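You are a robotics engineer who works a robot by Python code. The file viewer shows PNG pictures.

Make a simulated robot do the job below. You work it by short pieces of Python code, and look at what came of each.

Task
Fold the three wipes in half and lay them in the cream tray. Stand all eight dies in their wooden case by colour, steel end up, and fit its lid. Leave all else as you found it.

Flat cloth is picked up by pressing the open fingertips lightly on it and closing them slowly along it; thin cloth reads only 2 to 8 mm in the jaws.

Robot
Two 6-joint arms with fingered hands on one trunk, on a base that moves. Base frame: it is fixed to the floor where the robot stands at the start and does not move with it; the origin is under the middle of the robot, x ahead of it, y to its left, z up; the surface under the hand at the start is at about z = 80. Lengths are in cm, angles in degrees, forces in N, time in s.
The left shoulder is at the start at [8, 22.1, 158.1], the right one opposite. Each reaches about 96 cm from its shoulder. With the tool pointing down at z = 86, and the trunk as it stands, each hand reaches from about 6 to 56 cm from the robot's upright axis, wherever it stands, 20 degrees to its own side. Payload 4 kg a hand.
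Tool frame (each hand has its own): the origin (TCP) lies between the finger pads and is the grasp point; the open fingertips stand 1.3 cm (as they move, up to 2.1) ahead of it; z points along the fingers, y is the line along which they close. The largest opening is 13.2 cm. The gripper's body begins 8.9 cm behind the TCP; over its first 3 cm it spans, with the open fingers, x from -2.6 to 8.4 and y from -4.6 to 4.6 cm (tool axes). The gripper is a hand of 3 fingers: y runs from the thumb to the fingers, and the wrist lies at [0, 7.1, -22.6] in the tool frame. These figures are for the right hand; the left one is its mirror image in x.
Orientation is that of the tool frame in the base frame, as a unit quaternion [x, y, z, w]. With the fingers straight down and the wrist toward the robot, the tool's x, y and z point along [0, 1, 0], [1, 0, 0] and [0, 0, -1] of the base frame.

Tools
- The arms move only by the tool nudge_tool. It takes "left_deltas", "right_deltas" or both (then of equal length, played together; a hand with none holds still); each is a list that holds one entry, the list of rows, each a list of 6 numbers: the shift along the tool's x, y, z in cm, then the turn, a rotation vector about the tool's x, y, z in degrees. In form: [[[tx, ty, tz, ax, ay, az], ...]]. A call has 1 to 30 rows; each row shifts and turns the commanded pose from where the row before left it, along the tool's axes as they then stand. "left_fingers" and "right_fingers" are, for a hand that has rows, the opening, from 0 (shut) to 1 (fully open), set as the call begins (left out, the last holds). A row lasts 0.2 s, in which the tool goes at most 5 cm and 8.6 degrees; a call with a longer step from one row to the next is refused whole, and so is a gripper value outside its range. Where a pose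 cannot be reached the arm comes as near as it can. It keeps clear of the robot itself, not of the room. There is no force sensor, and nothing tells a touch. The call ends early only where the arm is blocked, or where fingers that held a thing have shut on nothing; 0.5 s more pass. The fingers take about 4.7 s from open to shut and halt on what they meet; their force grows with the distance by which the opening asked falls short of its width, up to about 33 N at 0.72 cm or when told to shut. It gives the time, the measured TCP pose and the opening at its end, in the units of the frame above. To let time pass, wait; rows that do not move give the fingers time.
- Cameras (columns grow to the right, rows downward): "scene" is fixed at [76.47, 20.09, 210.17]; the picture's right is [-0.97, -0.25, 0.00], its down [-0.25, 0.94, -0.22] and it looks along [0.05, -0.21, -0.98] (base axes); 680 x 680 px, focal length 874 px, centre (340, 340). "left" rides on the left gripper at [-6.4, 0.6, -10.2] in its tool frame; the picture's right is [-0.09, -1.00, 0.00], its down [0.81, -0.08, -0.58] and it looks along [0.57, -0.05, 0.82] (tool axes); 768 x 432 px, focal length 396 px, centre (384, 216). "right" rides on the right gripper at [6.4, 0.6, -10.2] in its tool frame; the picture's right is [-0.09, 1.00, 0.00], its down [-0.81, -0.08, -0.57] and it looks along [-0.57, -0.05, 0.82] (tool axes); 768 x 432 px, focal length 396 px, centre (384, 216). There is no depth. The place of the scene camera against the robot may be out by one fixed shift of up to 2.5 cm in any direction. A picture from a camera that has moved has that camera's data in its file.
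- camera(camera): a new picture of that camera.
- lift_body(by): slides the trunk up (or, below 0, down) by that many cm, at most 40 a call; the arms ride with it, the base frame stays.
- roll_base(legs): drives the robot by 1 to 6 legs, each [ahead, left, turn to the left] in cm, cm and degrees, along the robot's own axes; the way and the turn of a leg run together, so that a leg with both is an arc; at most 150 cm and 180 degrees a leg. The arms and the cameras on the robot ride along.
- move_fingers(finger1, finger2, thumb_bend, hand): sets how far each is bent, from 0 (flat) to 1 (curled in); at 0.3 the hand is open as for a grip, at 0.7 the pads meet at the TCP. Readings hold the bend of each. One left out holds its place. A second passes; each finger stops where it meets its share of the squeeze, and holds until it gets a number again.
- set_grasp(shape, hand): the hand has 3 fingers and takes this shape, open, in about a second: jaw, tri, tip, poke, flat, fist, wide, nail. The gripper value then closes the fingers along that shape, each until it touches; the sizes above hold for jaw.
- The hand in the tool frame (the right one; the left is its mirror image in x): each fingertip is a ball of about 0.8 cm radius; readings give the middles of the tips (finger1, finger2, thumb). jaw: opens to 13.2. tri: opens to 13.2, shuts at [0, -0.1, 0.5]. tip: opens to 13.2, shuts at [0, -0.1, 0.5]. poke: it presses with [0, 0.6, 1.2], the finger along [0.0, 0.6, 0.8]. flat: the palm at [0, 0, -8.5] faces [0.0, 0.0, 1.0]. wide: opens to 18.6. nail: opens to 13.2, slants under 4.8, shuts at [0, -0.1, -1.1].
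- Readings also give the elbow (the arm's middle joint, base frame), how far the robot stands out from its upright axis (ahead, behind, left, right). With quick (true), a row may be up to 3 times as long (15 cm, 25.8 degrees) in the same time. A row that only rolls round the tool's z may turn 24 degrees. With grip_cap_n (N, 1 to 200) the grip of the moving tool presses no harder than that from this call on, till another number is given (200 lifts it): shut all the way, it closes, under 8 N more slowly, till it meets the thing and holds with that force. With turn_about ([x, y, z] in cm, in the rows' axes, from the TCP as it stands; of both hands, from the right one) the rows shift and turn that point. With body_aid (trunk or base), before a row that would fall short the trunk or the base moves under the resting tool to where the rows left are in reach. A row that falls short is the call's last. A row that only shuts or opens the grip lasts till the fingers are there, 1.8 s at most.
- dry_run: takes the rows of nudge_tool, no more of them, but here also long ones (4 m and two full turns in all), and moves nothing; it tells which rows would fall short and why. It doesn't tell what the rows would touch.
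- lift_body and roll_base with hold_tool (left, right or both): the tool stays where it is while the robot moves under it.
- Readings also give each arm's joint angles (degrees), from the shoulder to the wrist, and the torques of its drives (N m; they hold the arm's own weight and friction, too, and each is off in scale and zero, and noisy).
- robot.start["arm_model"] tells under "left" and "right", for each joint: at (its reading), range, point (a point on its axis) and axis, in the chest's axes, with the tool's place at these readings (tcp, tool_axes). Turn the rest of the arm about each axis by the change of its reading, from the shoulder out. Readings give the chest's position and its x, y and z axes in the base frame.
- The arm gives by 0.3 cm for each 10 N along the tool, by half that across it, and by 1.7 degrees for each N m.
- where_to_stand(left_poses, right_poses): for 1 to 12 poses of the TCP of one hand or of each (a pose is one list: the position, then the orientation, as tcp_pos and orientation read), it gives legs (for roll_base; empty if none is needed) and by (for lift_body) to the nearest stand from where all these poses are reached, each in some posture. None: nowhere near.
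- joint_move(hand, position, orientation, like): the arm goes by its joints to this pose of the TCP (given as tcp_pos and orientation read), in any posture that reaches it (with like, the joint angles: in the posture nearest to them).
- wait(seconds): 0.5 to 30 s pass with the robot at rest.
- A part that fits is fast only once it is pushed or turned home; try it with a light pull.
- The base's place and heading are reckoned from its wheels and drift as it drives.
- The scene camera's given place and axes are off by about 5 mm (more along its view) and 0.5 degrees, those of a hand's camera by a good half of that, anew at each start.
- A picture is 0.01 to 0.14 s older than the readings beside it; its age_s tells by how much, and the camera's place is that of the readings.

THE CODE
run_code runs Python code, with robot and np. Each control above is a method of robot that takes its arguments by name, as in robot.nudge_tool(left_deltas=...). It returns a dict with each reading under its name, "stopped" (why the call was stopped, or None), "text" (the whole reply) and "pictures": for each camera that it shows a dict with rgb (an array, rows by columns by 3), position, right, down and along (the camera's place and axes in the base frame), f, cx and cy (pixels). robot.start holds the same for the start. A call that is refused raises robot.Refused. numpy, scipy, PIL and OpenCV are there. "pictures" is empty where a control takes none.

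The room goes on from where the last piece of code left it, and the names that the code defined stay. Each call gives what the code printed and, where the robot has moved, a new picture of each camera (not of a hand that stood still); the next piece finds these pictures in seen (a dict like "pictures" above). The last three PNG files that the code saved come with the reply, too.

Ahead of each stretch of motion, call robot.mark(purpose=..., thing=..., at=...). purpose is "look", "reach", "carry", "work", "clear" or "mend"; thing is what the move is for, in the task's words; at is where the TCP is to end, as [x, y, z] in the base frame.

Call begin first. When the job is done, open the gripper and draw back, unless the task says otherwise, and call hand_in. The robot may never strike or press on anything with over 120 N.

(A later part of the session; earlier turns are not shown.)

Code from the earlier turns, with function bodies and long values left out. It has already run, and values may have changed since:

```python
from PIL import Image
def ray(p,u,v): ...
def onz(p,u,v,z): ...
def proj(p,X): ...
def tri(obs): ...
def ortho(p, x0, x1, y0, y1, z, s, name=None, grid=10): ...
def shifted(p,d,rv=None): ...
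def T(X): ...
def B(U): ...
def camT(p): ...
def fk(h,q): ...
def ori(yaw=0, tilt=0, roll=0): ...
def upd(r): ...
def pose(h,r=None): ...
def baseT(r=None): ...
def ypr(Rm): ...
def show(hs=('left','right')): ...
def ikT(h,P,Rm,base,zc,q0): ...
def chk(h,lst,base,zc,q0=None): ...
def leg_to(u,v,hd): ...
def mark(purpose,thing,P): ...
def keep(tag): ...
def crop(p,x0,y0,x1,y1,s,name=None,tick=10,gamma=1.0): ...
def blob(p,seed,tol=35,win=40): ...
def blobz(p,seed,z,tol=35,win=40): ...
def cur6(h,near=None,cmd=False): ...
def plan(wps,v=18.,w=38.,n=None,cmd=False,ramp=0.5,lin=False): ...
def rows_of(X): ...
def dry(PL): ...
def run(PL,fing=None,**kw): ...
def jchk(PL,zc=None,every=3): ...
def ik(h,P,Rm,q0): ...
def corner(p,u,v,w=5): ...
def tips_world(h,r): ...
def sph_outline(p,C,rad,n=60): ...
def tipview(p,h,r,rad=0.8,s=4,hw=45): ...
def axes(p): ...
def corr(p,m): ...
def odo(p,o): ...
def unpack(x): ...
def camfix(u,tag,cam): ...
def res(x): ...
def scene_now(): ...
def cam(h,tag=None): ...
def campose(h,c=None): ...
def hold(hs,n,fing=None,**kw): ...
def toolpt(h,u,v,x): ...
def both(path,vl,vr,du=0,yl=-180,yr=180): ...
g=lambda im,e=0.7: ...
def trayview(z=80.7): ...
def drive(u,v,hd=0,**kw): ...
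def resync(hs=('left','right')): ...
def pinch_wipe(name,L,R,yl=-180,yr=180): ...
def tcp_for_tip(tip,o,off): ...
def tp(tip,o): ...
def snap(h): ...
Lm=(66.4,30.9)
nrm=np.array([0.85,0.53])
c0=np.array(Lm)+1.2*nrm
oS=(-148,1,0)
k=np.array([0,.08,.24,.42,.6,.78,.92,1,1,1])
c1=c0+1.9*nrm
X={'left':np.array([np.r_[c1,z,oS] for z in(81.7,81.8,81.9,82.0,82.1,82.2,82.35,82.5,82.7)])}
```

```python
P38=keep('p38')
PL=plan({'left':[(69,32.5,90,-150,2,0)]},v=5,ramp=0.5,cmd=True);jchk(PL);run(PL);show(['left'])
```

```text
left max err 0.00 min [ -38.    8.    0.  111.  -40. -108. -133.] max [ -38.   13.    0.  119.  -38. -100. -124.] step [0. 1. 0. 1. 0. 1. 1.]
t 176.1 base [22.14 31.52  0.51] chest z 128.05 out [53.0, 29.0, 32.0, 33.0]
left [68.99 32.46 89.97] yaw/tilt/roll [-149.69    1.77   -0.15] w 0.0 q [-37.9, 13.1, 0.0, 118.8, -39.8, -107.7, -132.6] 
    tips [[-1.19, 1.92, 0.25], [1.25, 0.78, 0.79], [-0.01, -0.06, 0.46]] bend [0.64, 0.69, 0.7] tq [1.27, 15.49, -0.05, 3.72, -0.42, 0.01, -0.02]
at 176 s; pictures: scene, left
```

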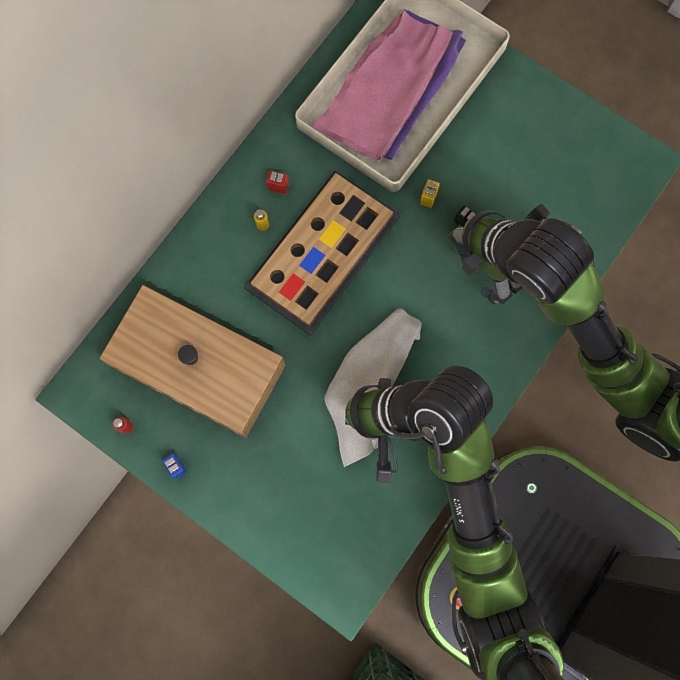

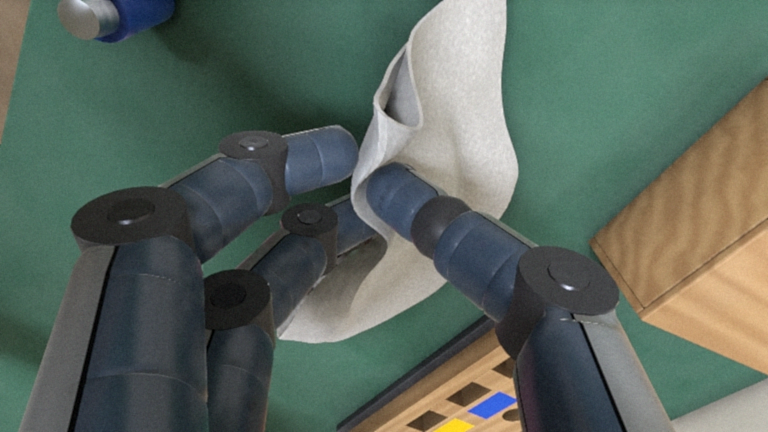

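```python
P39=keep('p39')
PL=plan({'left':[(71,29,99,-160,10,0),(74,24,108,-168,18,0)],'right':[(70,5,92,165,0,0),(71,3,92,163,0,0)]},v=8,ramp=0.6,cmd=True);jchk(PL)
d=robot.dry_run(**{h+'_deltas':[rows_of(X)] for h,X in PL.items()});print(d['text'])
if 'short' not in d['text']:
    run(PL);show()
```

```text
left max err 0.00 min [ -46.   13.    0.  118.  -46. -108. -152.] max [ -38.   34.    0.  122.  -40. -104. -133.] step [1. 2. 0. 1. 0. 1. 2.]
right max err 0.67 min [   2.    4.    0.  132.   -8. -101. -172.] max [   8.    7.    0.  136.   -7.  -99. -172.] step [0. 0. 0. 0. 0. 0. 0.]
every row is in reach
left fingertips at the last pose, as now bent (base frame): [[76.1, -1.9, 107.1], [76.9, -4.4, 107.1], [77.8, -3.3, 107.6]]
right fingertips at the last pose, as now bent (base frame): [[64.8, -21.2, 91.6], [66.3, -19.4, 91.5], [69.6, -23.4, 91.7]]
t 180.3 base [22.14 31.52  0.51] chest z 128.05 out [55.0, 29.0, 32.0, 37.0]
left [ 73.94  23.94 107.98] yaw/tilt/roll [-168.07   18.07   -0.1 ] w 0.0 q [-46.1, 33.5, 0.0, 119.0, -45.5, -104.2, -152.4] 
    tips [[-1.19, 1.92, 0.25], [1.16, 0.89, 0.85], [0.09, -0.02, 0.41]] bend [0.64, 0.68, 0.7] tq [1.74, 20.72, 0.13, 2.71, -0.14, 0.33, -0.02]
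right [70.98  3.2  91.99] yaw/tilt/roll [162.21   0.09  -0.24] w 3.49 q [6.7, 7.3, 0.0, 131.7, -7.6, -99.3, -172.6] 
    tips [[1.22, 2.5, 0.48], [-1.25, 2.48, 0.6], [-0.03, -2.64, 0.41]] bend [0.6, 0.6, 0.59] tq [0.85, 8.67, -0.54, 4.69, -0.22, 0.48, -0.09]
at 180 s; pictures: scene, right, left
```

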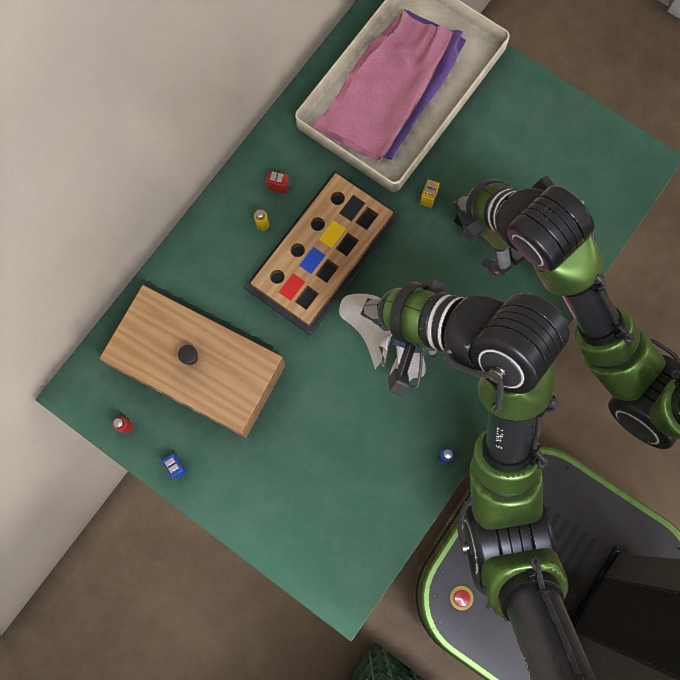

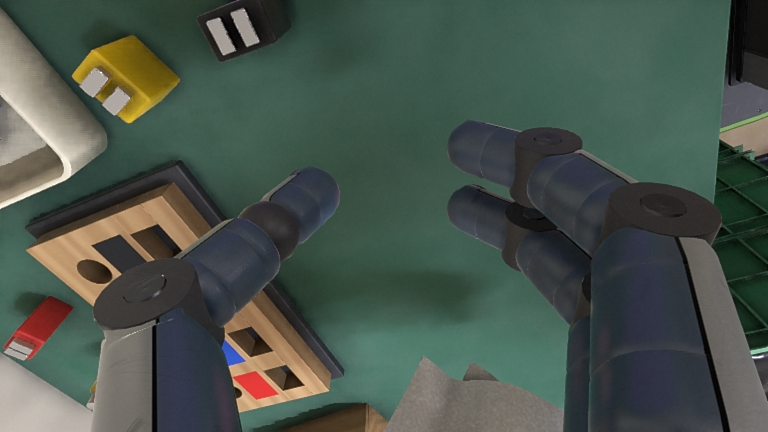

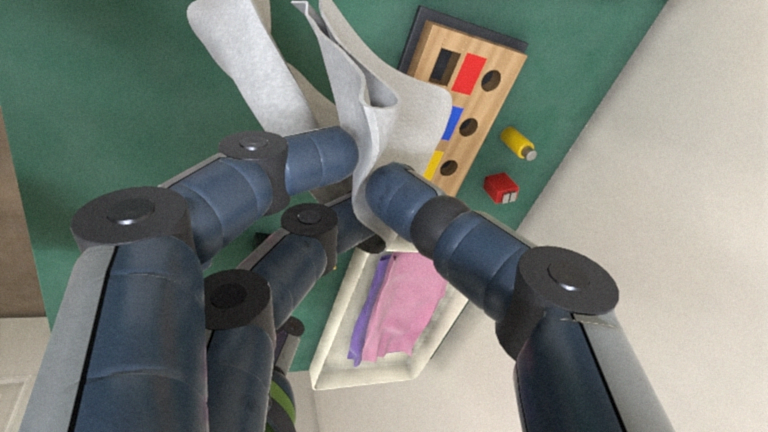

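```python
P40=keep('p40');Lc=cam('left');Rc=cam('right');Sn=scene_now()
crop(Rc,370,340,590,432,5,'a.png',20,0.7)
crop(Lc,170,0,470,270,4,'b.png',20,1.0)
crop(Sn,325,280,445,400,8,'c.png',10,0.8)
for z in(83,85,87):print(z,onz(Rc,424,357,z),onz(Rc,472,363,z),onz(Rc,563,408,z),onz(Rc,388,425,z))
```

```text
83 [76.53 23.38 83.  ] [73.23 25.64 83.  ] [67.51 35.37 83.  ] [83.21 31.89 83.  ]
85 [75.73 20.67 85.  ] [72.77 22.7  85.  ] [67.64 31.43 85.  ] [81.72 28.3  85.  ]
87 [74.93 17.96 87.  ] [72.31 19.76 87.  ] [67.77 27.48 87.  ] [80.23 24.72 87.  ]
at 180 s; pictures: a.png, b.png, c.png
```

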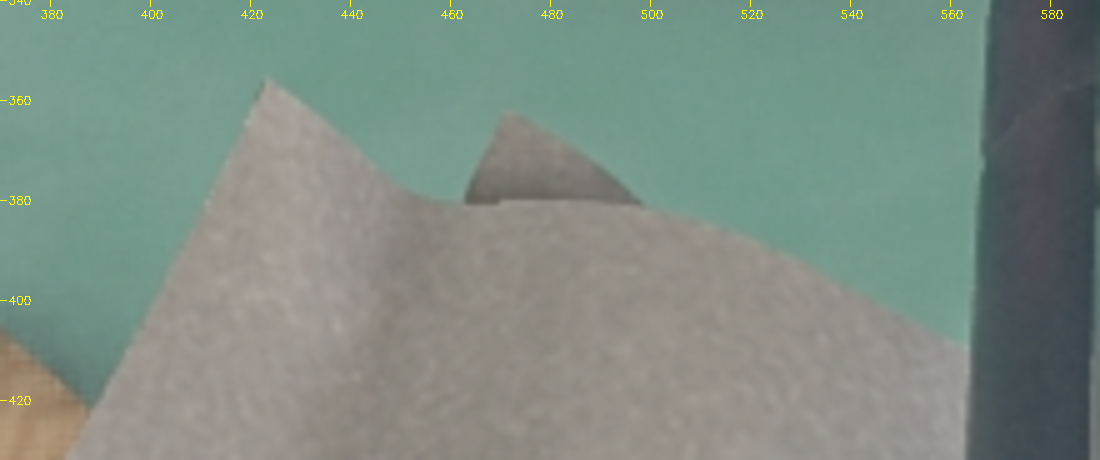

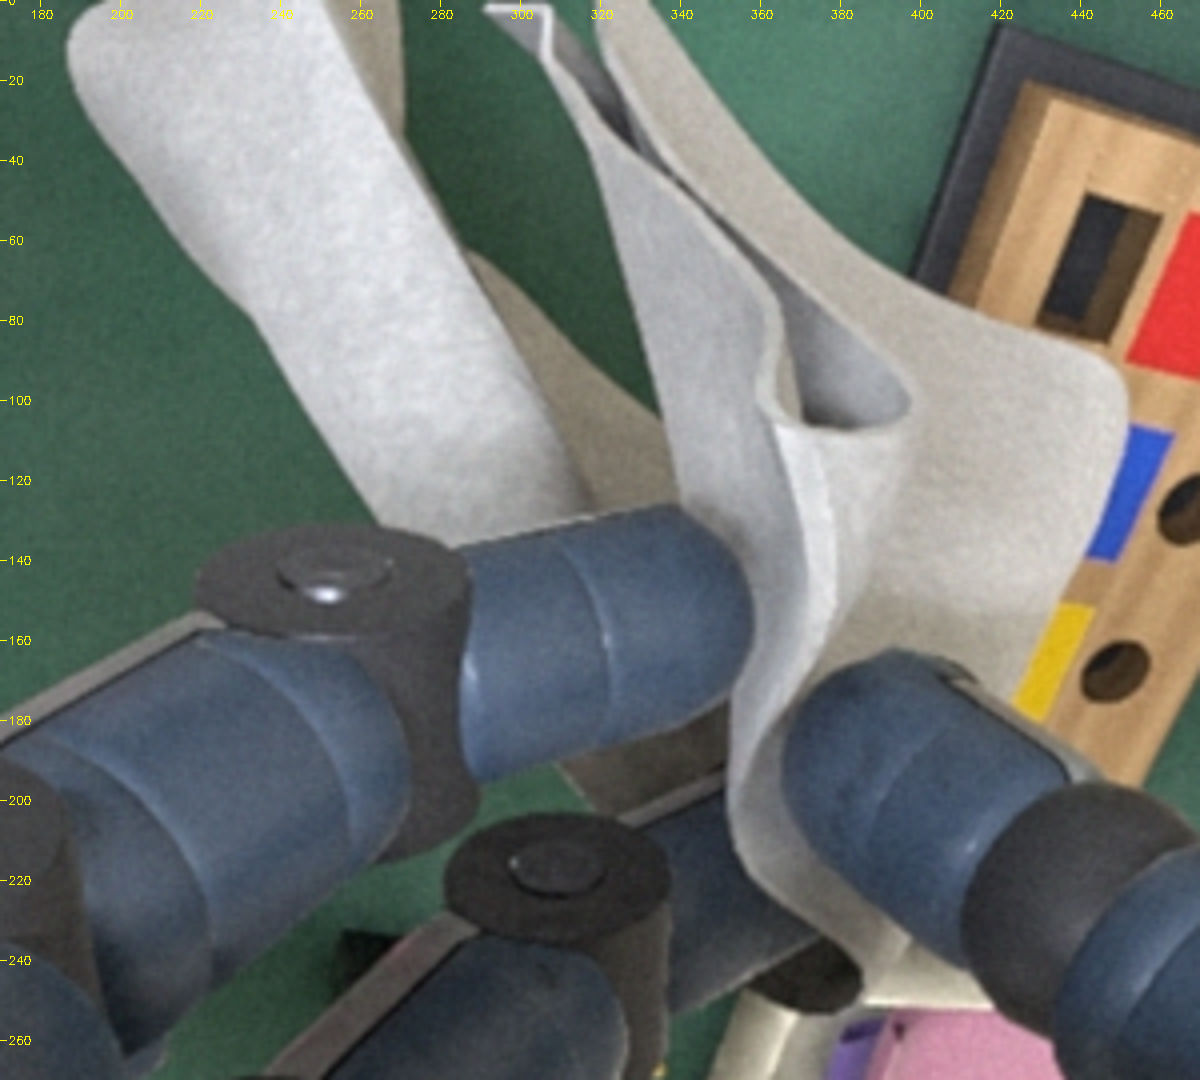

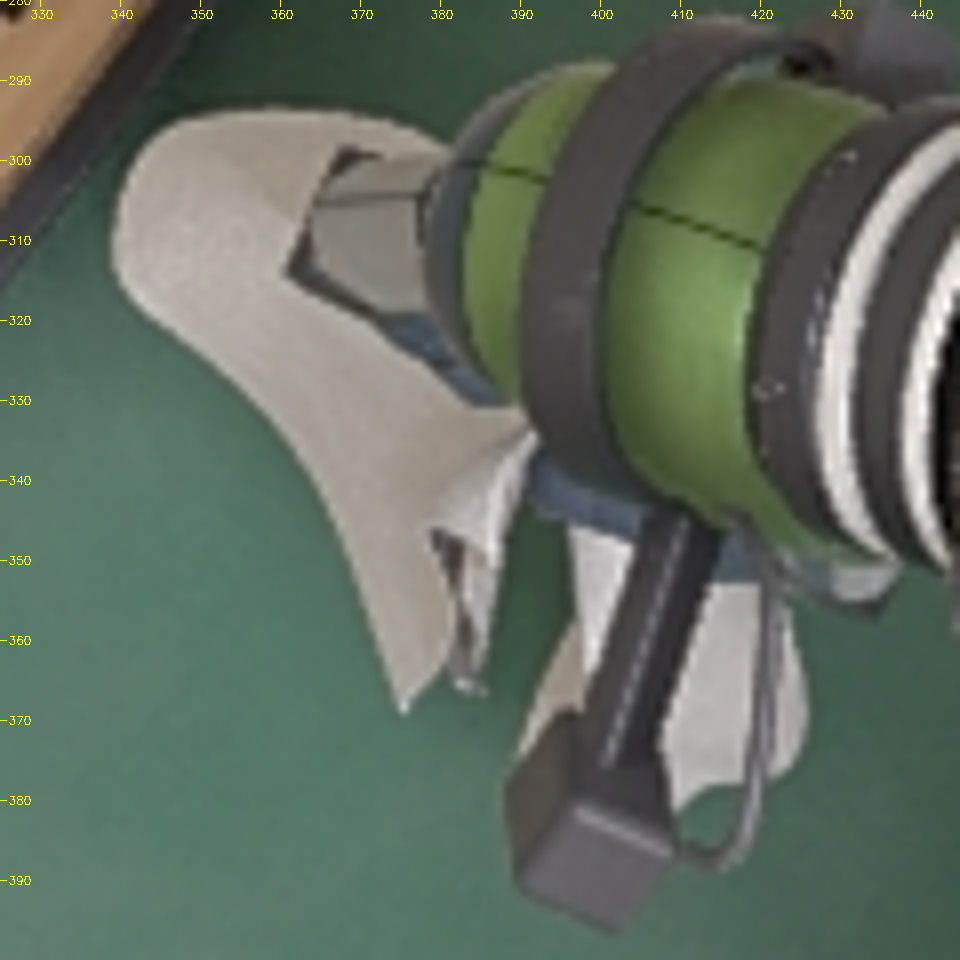

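```python
Lp=[(76,23,104.5,-168,16),(78,33,98.5,-172,10),(78.5,37.5,94.8,-175,6),(73,41.3,89,-176,3),(68.3,44,84.6,-176,0)]
Rp=[(71,3,92,162.5,0),(71,7,92,166,0),(70.5,11,92,170,0),(70,16,91.5,176,0),(69.5,20,91,180,0)]
PL=plan({'left':[(*p,0) for p in Lp],'right':[(*p,0) for p in Rp]},v=8,ramp=0.6,cmd=True);jchk(PL)
d=robot.dry_run(**{h+'_deltas':[rows_of(X)[:30]] for h,X in PL.items()});print(d['text'],len(PL['left']))
if 'short' not in d['text']:
    mark('mend','white wipe',(68.3,44,84.6));run(PL);show()
```

```text
left max err 0.00 min [ -46.   -2.    0.  112.  -46. -104. -162.] max [ -19.   34.    0.  128.  -14.  -88. -148.] step [2. 2. 0. 2. 2. 1. 1.]
right max err 0.66 min [ -18.    6.    0.  132.  -12. -100. -172.] max [   8.    7.    0.  133.   -7.  -99. -168.] step [2. 0. 0. 0. 0. 0. 0.]
every row is in reach
left fingertips at the last pose, as now bent (base frame): [[77.8, 19.1, 84.2], [78.1, 16.5, 83.7], [79.3, 17.4, 84.1]]
right fingertips at the last pose, as now bent (base frame): [[69.4, -5.6, 90.5], [70.3, -3.4, 90.4], [74.6, -6.3, 90.6]] 28
t 189.0 base [22.14 31.52  0.51] chest z 128.05 out [54.0, 29.0, 31.0, 31.0]
left [68.3  43.96 84.56] yaw/tilt/roll [-175.85    0.19   -0.12] w 0.0 q [-18.3, -2.1, 0.0, 127.6, -14.0, -87.4, -162.0] 
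    tips [[-1.19, 1.92, 0.25], [1.16, 0.89, 0.85], [0.09, -0.02, 0.41]] bend [0.64, 0.68, 0.7] tq [1.16, 9.69, 0.03, 3.95, -0.12, 0.15, 0.02]
right [69.53 20.09 91.01] yaw/tilt/roll [179.63  -0.23  -0.12] w 3.49 q [-18.4, 6.1, 0.0, 131.1, -12.3, -98.7, -167.0] 
    tips [[1.22, 2.5, 0.48], [-1.25, 2.48, 0.6], [-0.03, -2.64, 0.41]] bend [0.6, 0.6, 0.59] tq [0.87, 8.43, -0.59, 5.06, -0.16, 0.44, -0.13]
at 189 s; pictures: scene, right, left
```

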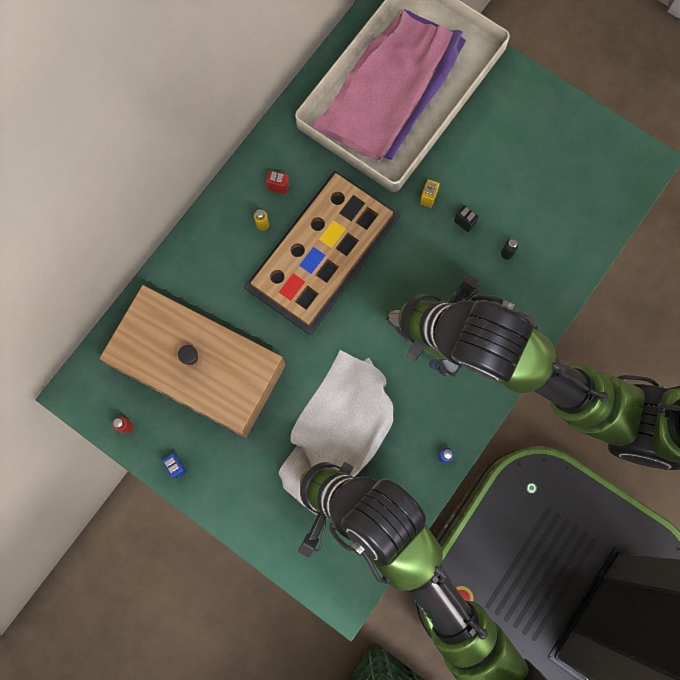

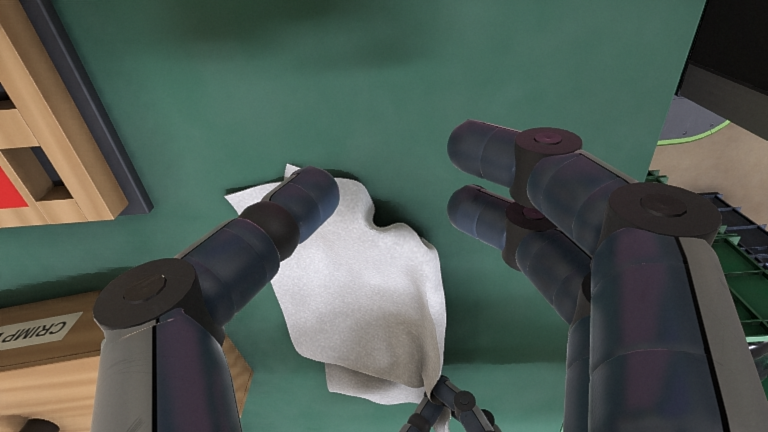

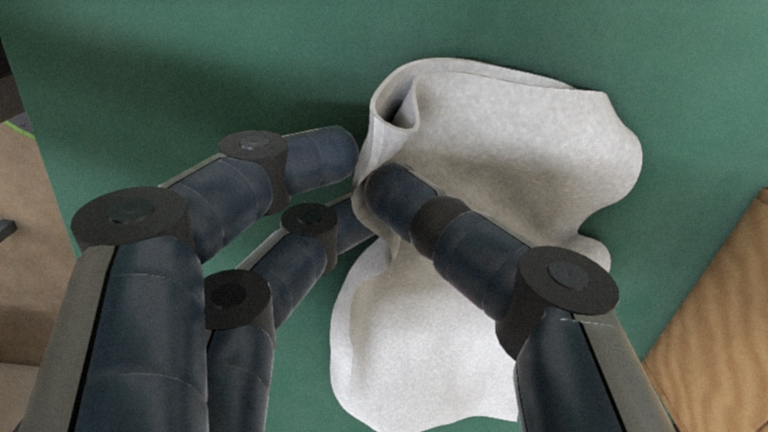

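```python
P41=keep('p41');Lc=cam('left');Rc=cam('right');Sn=scene_now()
crop(Rc,210,150,470,410,4,'a.png',20,0.8)
crop(Lc,320,40,660,432,3,'b.png',20,1.2)
A=ortho(Sn,60,86,20,52,80.3,18,None,2);Bm=ortho(Rc,60,86,20,52,80.3,18,None,2);C=ortho(Lc,60,86,20,52,80.3,18,None,2)
Image.fromarray(np.vstack([np.hstack([A,g(Bm)]),np.hstack([C,C*0])])).save('c.png')
```

```text
at 189 s; pictures: a.png, b.png, c.png
```

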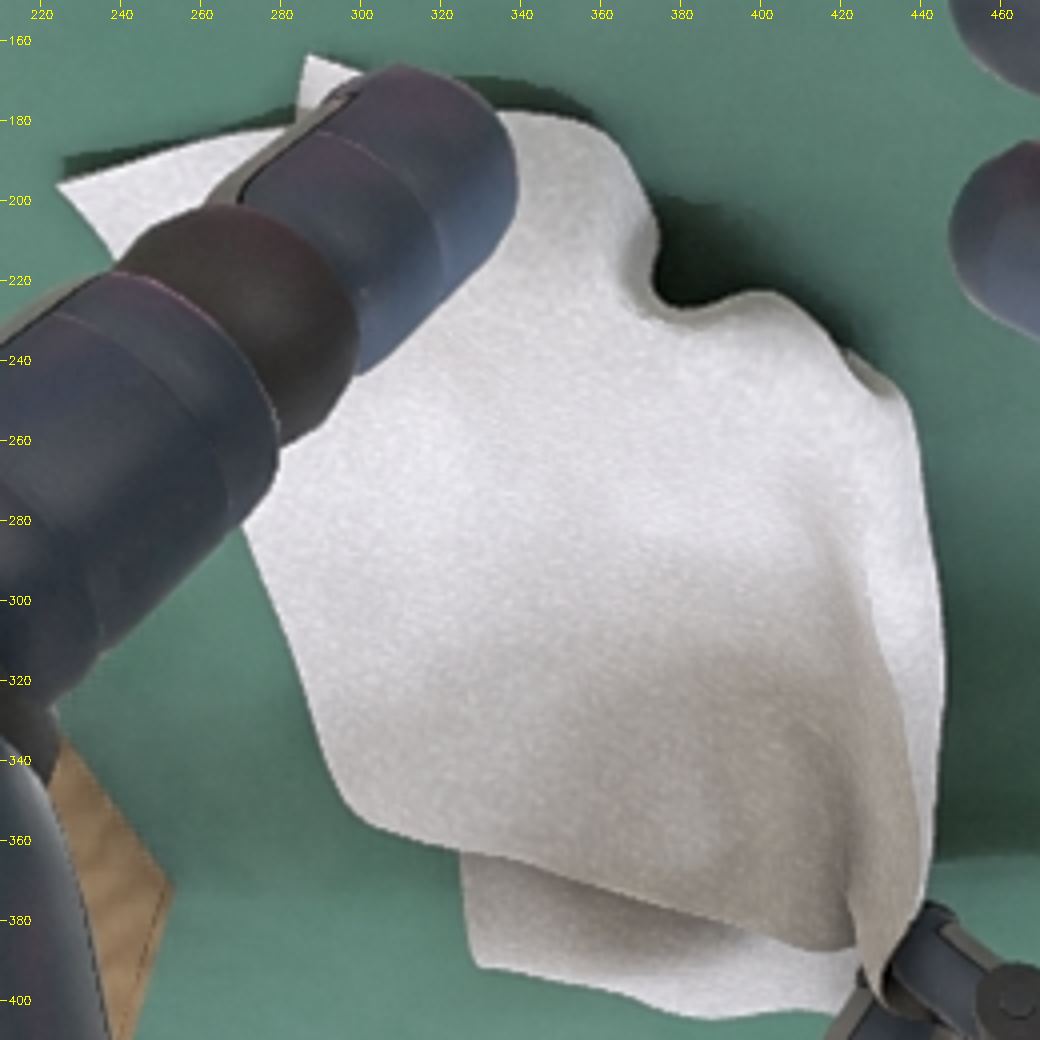

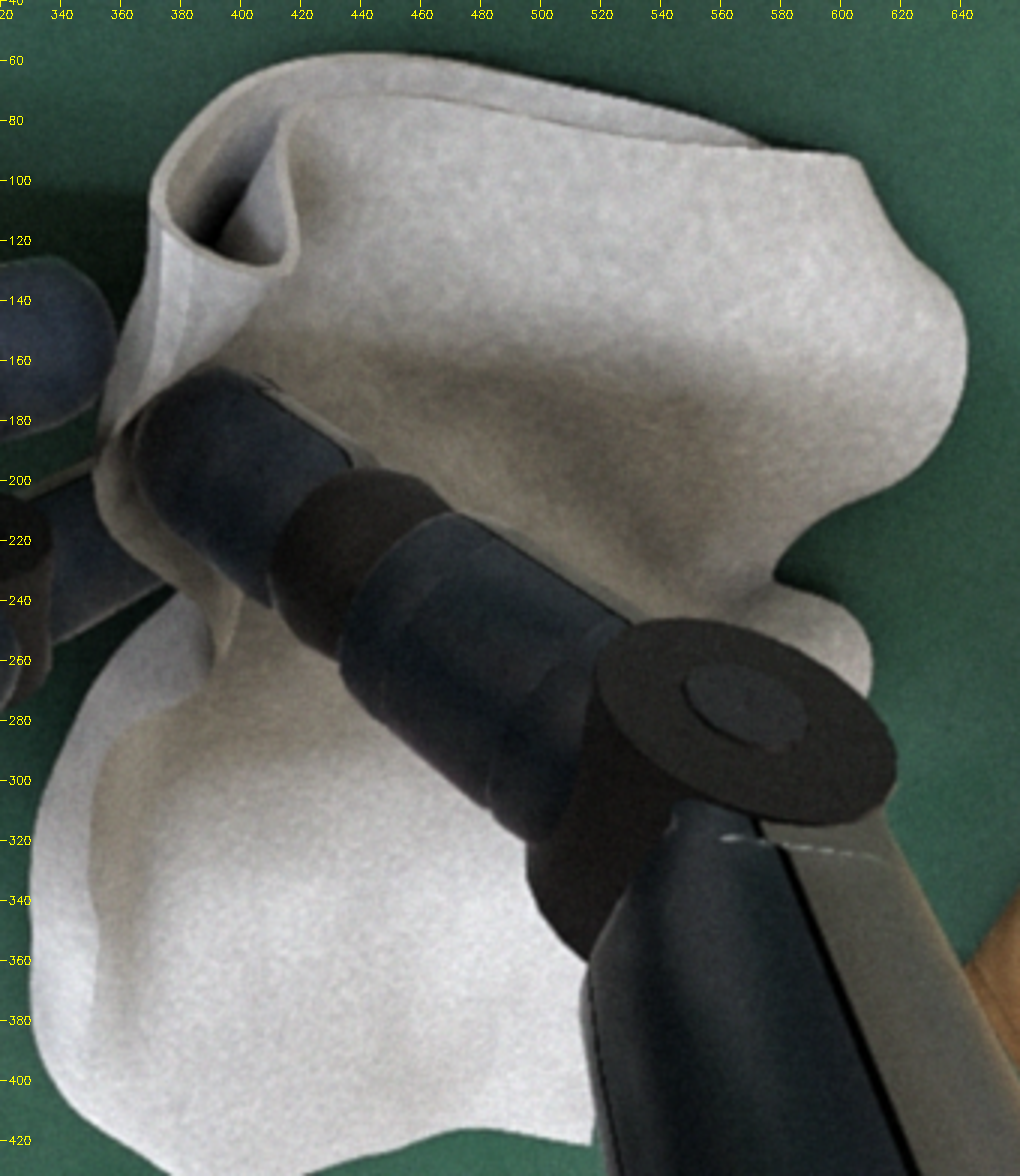

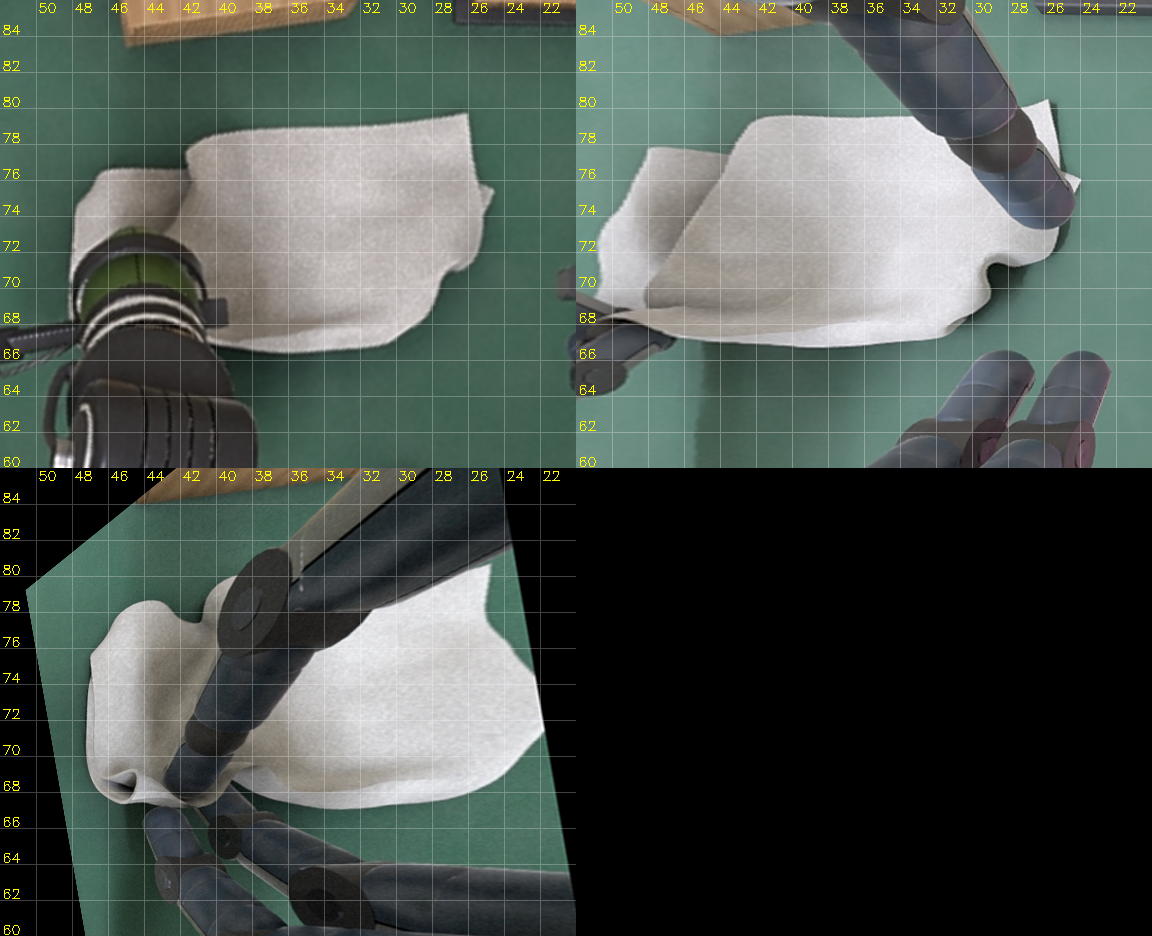

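```python
PL=plan({'left':[(68.5,49.5,84.3,-173,0,0)],'right':[(69.5,26,89.5,180,0,0)]},v=5,ramp=0.5,cmd=True);jchk(PL);run(PL);show()
```

```text
left max err 0.00 min [ -19.   -4.    0.  128.  -14.  -88. -167.] max [ -10.   -2.    0.  129.  -10.  -87. -162.] step [1. 0. 0. 0. 1. 0. 1.]
right max err 0.00 min [ -27.    6.    0.  127.  -17.  -99. -168.] max [ -18.    7.    0.  132.  -12.  -97. -160.] step [1. 0. 0. 1. 1. 0. 1.]
t 191.2 base [22.14 31.52  0.51] chest z 128.05 out [54.0, 29.0, 30.0, 32.0]
left [68.49 49.46 84.24] yaw/tilt/roll [-173.24    0.2    -0.12] w 0.0 q [-9.2, -3.9, 0.0, 128.8, -10.0, -85.7, -167.1] 
    tips [[-1.19, 1.92, 0.25], [1.16, 0.89, 0.85], [0.09, -0.02, 0.41]] bend [0.64, 0.68, 0.7] tq [1.76, 7.82, 0.04, 4.27, 0.04, 0.32, -0.05]
right [69.52 26.1  89.46] yaw/tilt/roll [179.63  -0.23  -0.12] w 3.49 q [-27.4, 7.5, 0.0, 125.9, -17.8, -96.7, -159.8] 
    tips [[1.22, 2.5, 0.48], [-1.25, 2.48, 0.6], [-0.03, -2.64, 0.41]] bend [0.6, 0.6, 0.59] tq [0.66, 8.77, -0.48, 5.16, -0.23, 0.51, -0.04]
at 191 s; pictures: scene, right, left
```

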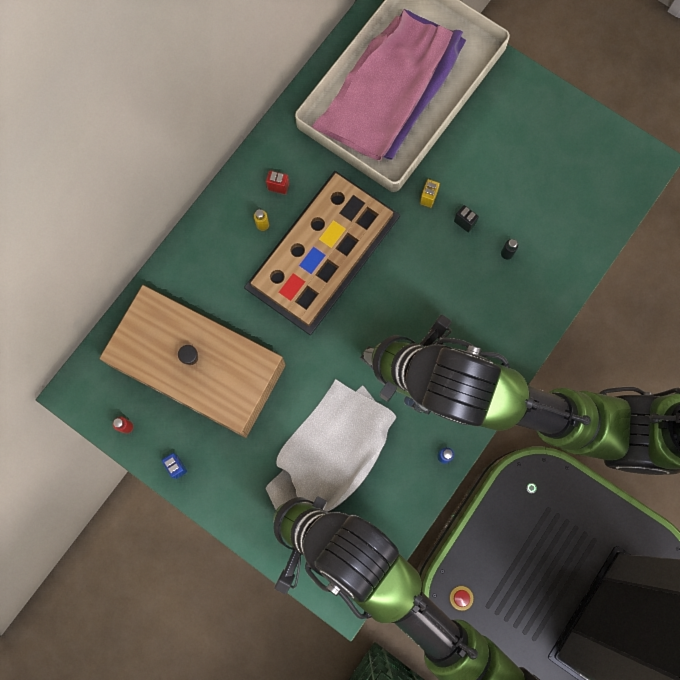

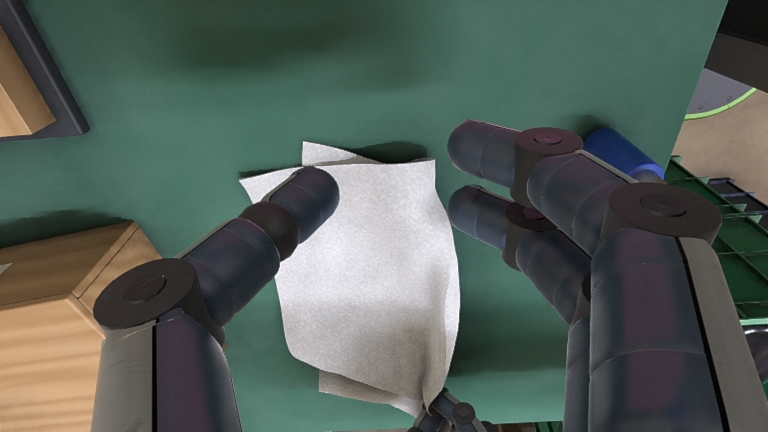

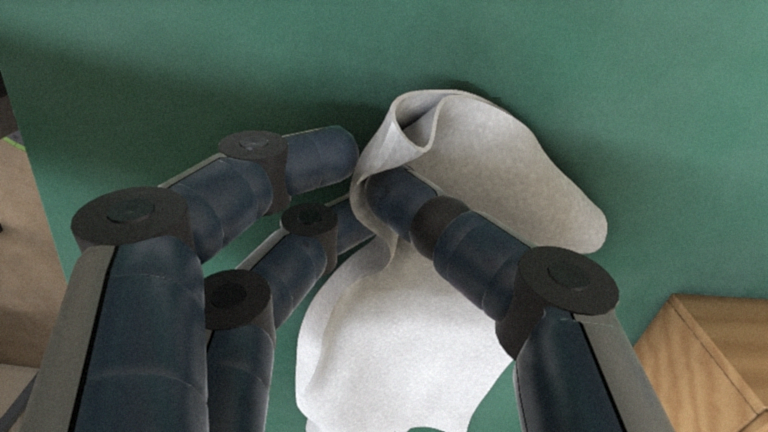

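```python
P42=keep('p42');Lc=cam('left');Rc=cam('right');Sn=scene_now()
crop(Rc,225,125,475,325,4,'a.png',20,0.9)
Sn2=dict(Sn);Sn2['position']=Sn['position']+np.array([0.7,-0.35,0])
A=ortho(Sn2,60,86,24,56,80.3,18,None,2);Bm=ortho(Rc,60,86,24,56,80.3,18,None,2);C=ortho(Lc,60,86,24,56,80.3,18,None,2)
Image.fromarray(np.vstack([np.hstack([A,g(Bm)]),np.hstack([C,C*0])])).save('c.png')
crop(Sn,320,365,410,455,10,'b.png',10,1.0)
print('top',tri([(Rc,238,180),(Sn2,336,379)]),'bot',tri([(Rc,303,141),(Sn2,363.5,386)]),'fold',tri([(Rc,436,160),(Sn2,396,416)]))
print('die',tri([(cam('right','p34'),655,37),(Sn2,446.5,456)]))
```

```text
top (array([78.32, 29.74, 80.64]), [0.04564125506931328, 0.04564125506932863]) bot (array([74.4 , 28.13, 79.87]), [0.05418039647552492, 0.05418039647552672]) fold (array([67.57, 29.25, 81.38]), [0.15232086842725368, 0.15232086842723933])
die (array([58.31, 30.14, 84.78]), [0.25813768939908566, 0.25813768939907766])
at 191 s; pictures: a.png, c.png, b.png
```

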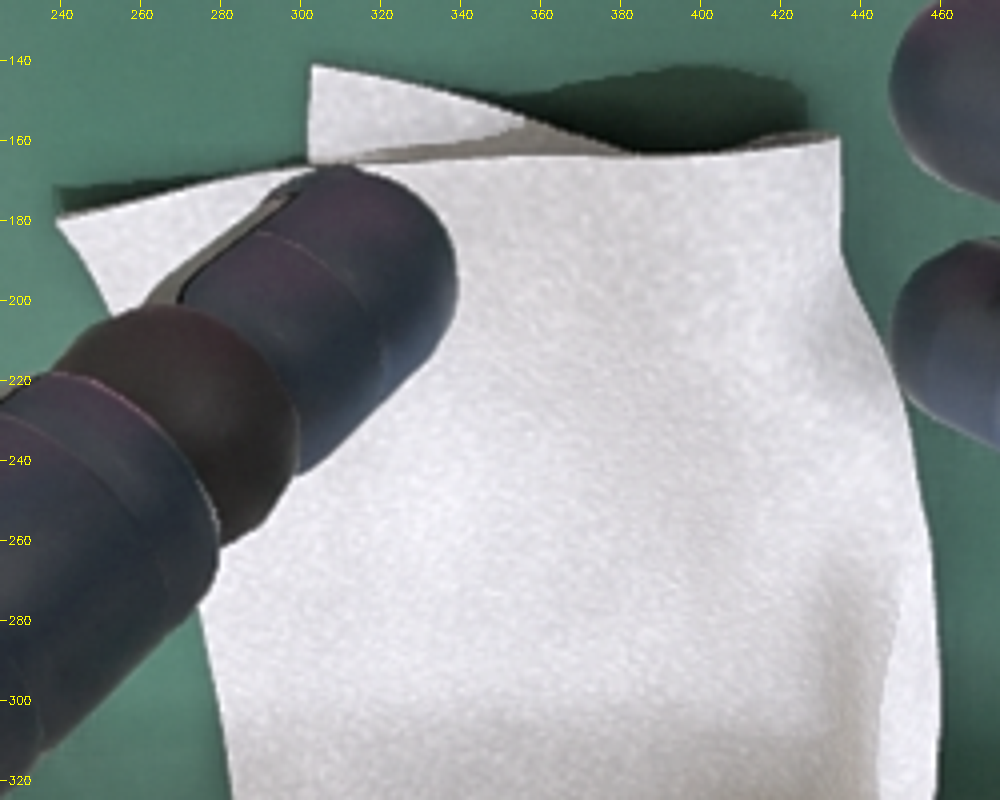

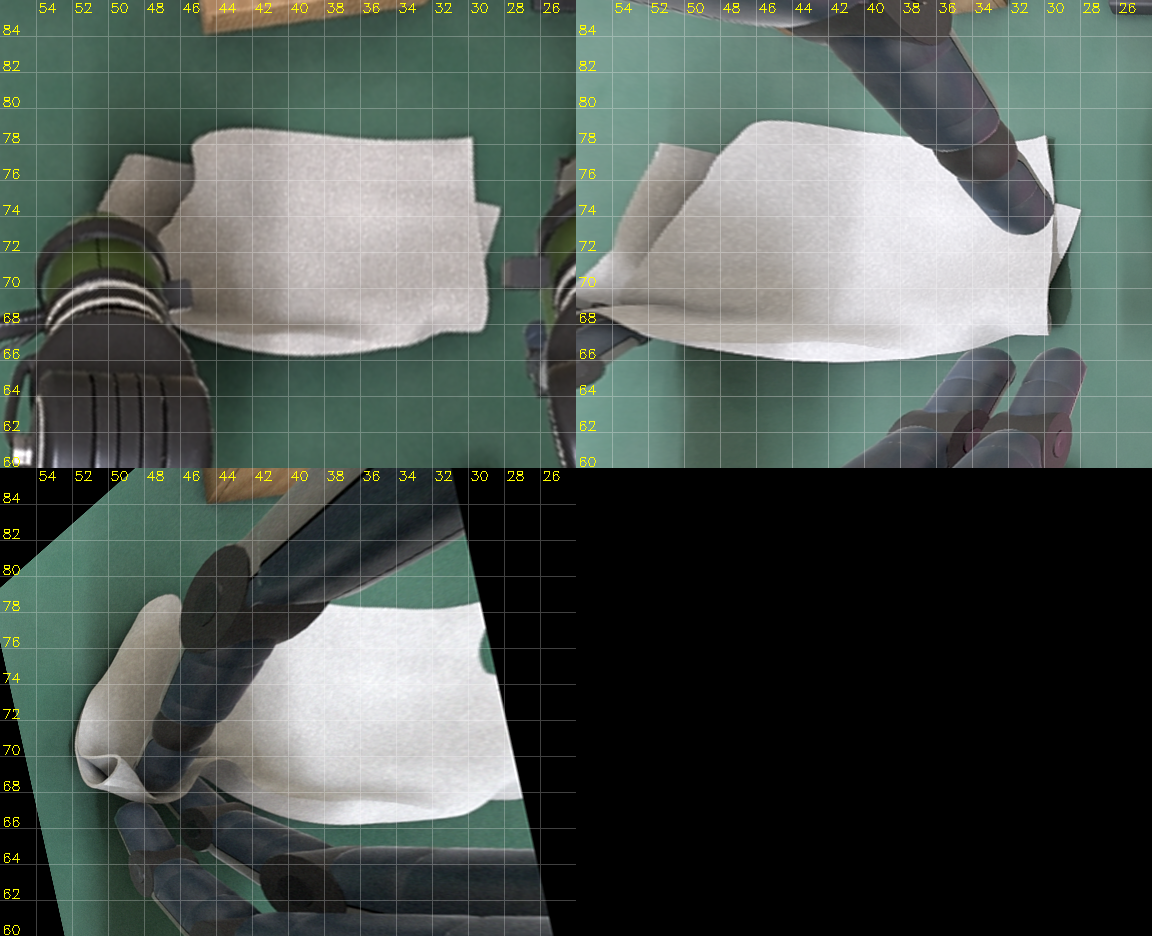

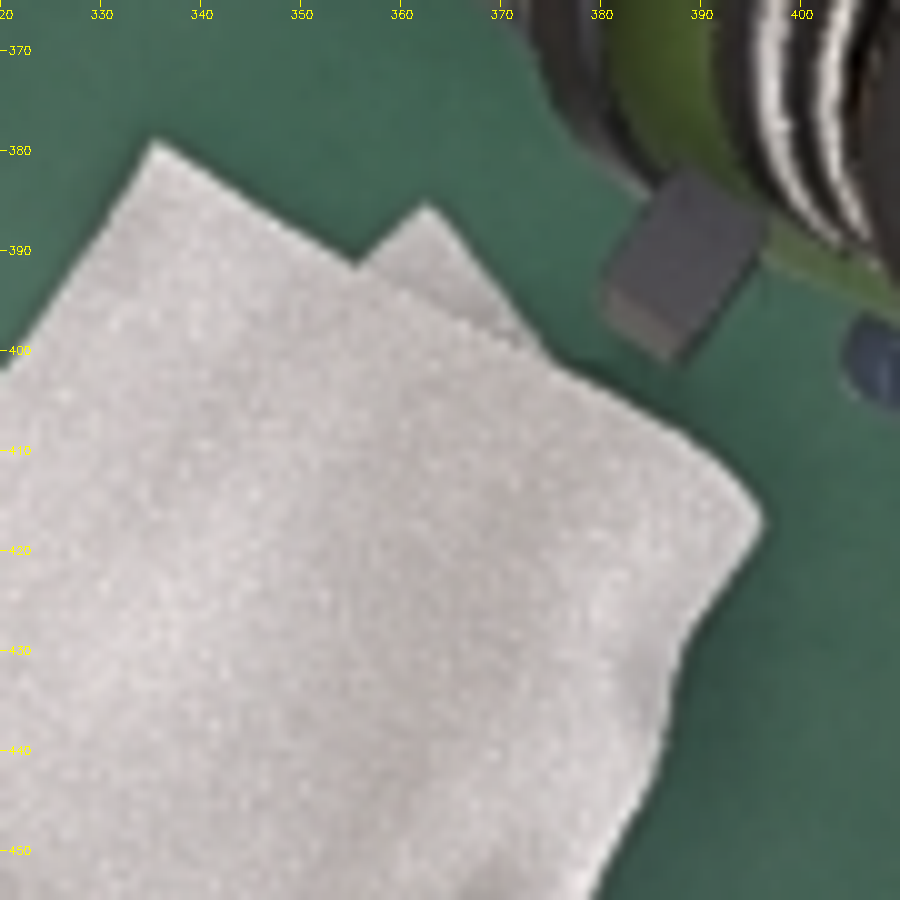

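```python
resync(['right'])
oD=(180,0,0);offD=(-1.2,1.55,0.52)
def tpo(tip,o,off): return tuple(tcp_for_tip(tip,o,off))+tuple(o)
mark('mend','white wipe',tpo((79.6,28.9,80.95),oD,offD)[:3])
PL=plan({'right':[tpo((73.6,28.7,83),oD,offD),tpo((73.6,28.7,80.92),oD,offD)]},v=6,ramp=0.6,cmd=True);jchk(PL);run(PL,fing=0.115);show(['right'])
snap('right');Image.fromarray(seen['right']['rgb']).save('a.png')
PL=plan({'right':[tpo((79.4,28.9,80.92),oD,offD)]},v=4,ramp=0.4,cmd=True);run(PL);show(['right'])
```

```text
right max err 0.00 min [ -27.    7.    0.  109.  -17.  -97. -160.] max [ -25.   11.    0.  126.  -16.  -81. -157.] step [0. 1. 0. 2. 0. 2. 1.]
t 193.9 base [22.14 31.52  0.51] chest z 128.05 out [59.0, 29.0, 30.0, 32.0]
right [75.15 27.58 81.59] yaw/tilt/roll [-179.96    0.12   -0.22] w 1.42 q [-25.7, 9.1, 0.0, 108.7, -16.8, -81.0, -157.0] 
    tips [[1.2, 1.51, 0.45], [-1.2, 1.56, 0.44], [-0.01, -1.72, 0.43]] bend [0.66, 0.66, 0.66] tq [1.32, 9.79, -1.12, 5.44, -0.27, 0.46, -0.16]
t 196.4 base [22.15 31.52  0.51] chest z 128.04 out [65.0, 29.0, 30.0, 31.0]
right [80.95 27.77 81.57] yaw/tilt/roll [-179.96    0.06   -0.32] w 1.44 q [-22.8, 16.8, 0.0, 98.2, -15.2, -77.6, -158.8] 
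    tips [[1.2, 1.51, 0.45], [-1.2, 1.56, 0.44], [-0.01, -1.72, 0.43]] bend [0.66, 0.66, 0.66] tq [1.48, 13.78, -0.6, 5.48, -0.22, 0.56, -0.16]
at 196 s; pictures: scene, right, a.png
```

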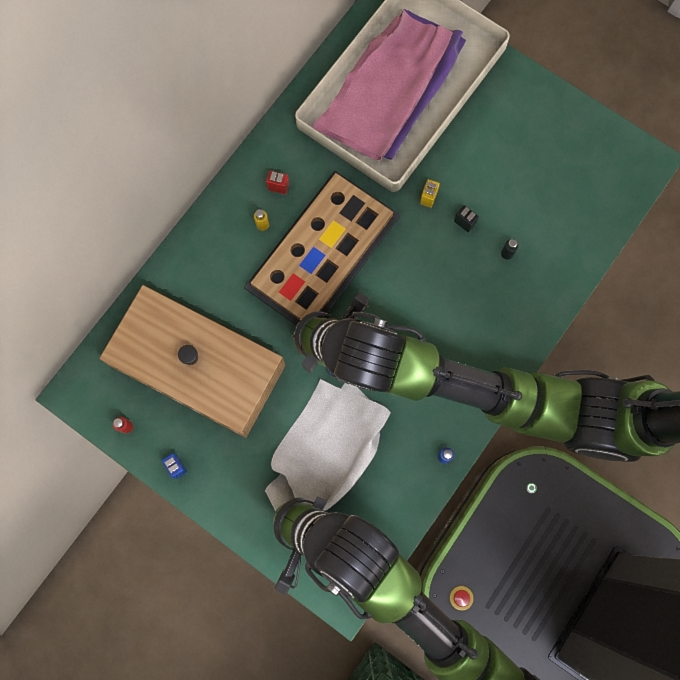

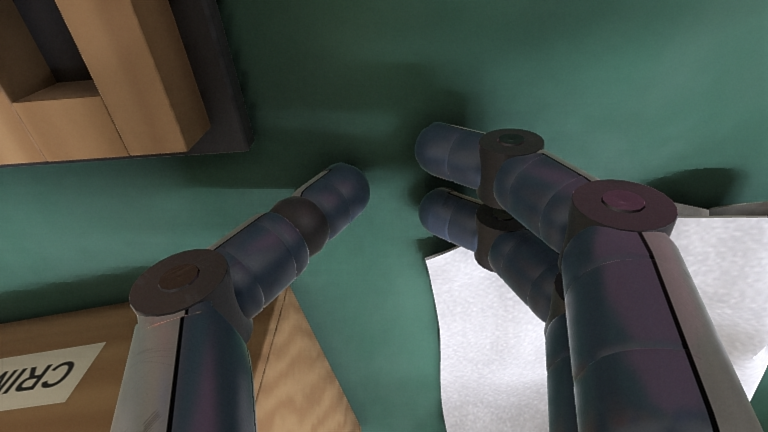

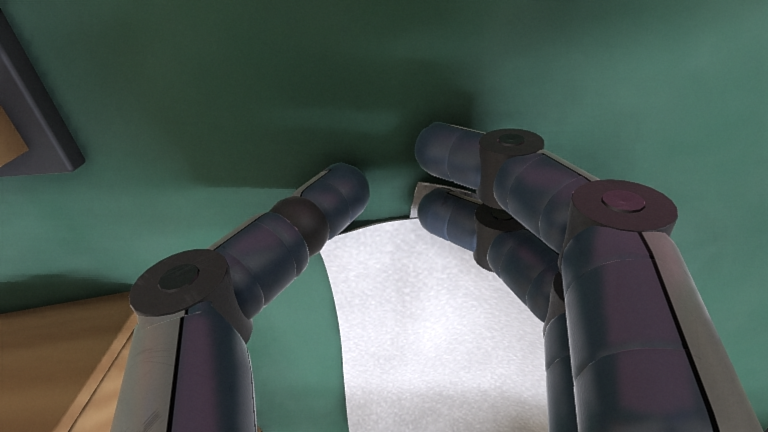

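```python
P43=keep('p43');snap('left');Lc=cam('left');Rc=cam('right');Sn=scene_now()
def sn2():
    q=scene_now();q['position']=q['position']+np.array([0.7,-0.35,0]);return q
def tabview(u0=60,u1=88,v0=24,v1=56,z=80.3,s=18):
    A=ortho(sn2(),u0,u1,v0,v1,z,s,None,2);Bm=ortho(cam('right'),u0,u1,v0,v1,z,s,None,2);C=ortho(cam('left'),u0,u1,v0,v1,z,s,None,2)
    Image.fromarray(np.vstack([np.hstack([A,g(Bm)]),np.hstack([C,C*0])])).save('c.png')
tabview()
crop(Rc,400,170,768,432,3,'a.png',20,0.8)
print(onz(Rc,425,259,80.6))
```

```text
[80.07 31.29 80.6 ]
at 196 s; pictures: c.png, a.png
```

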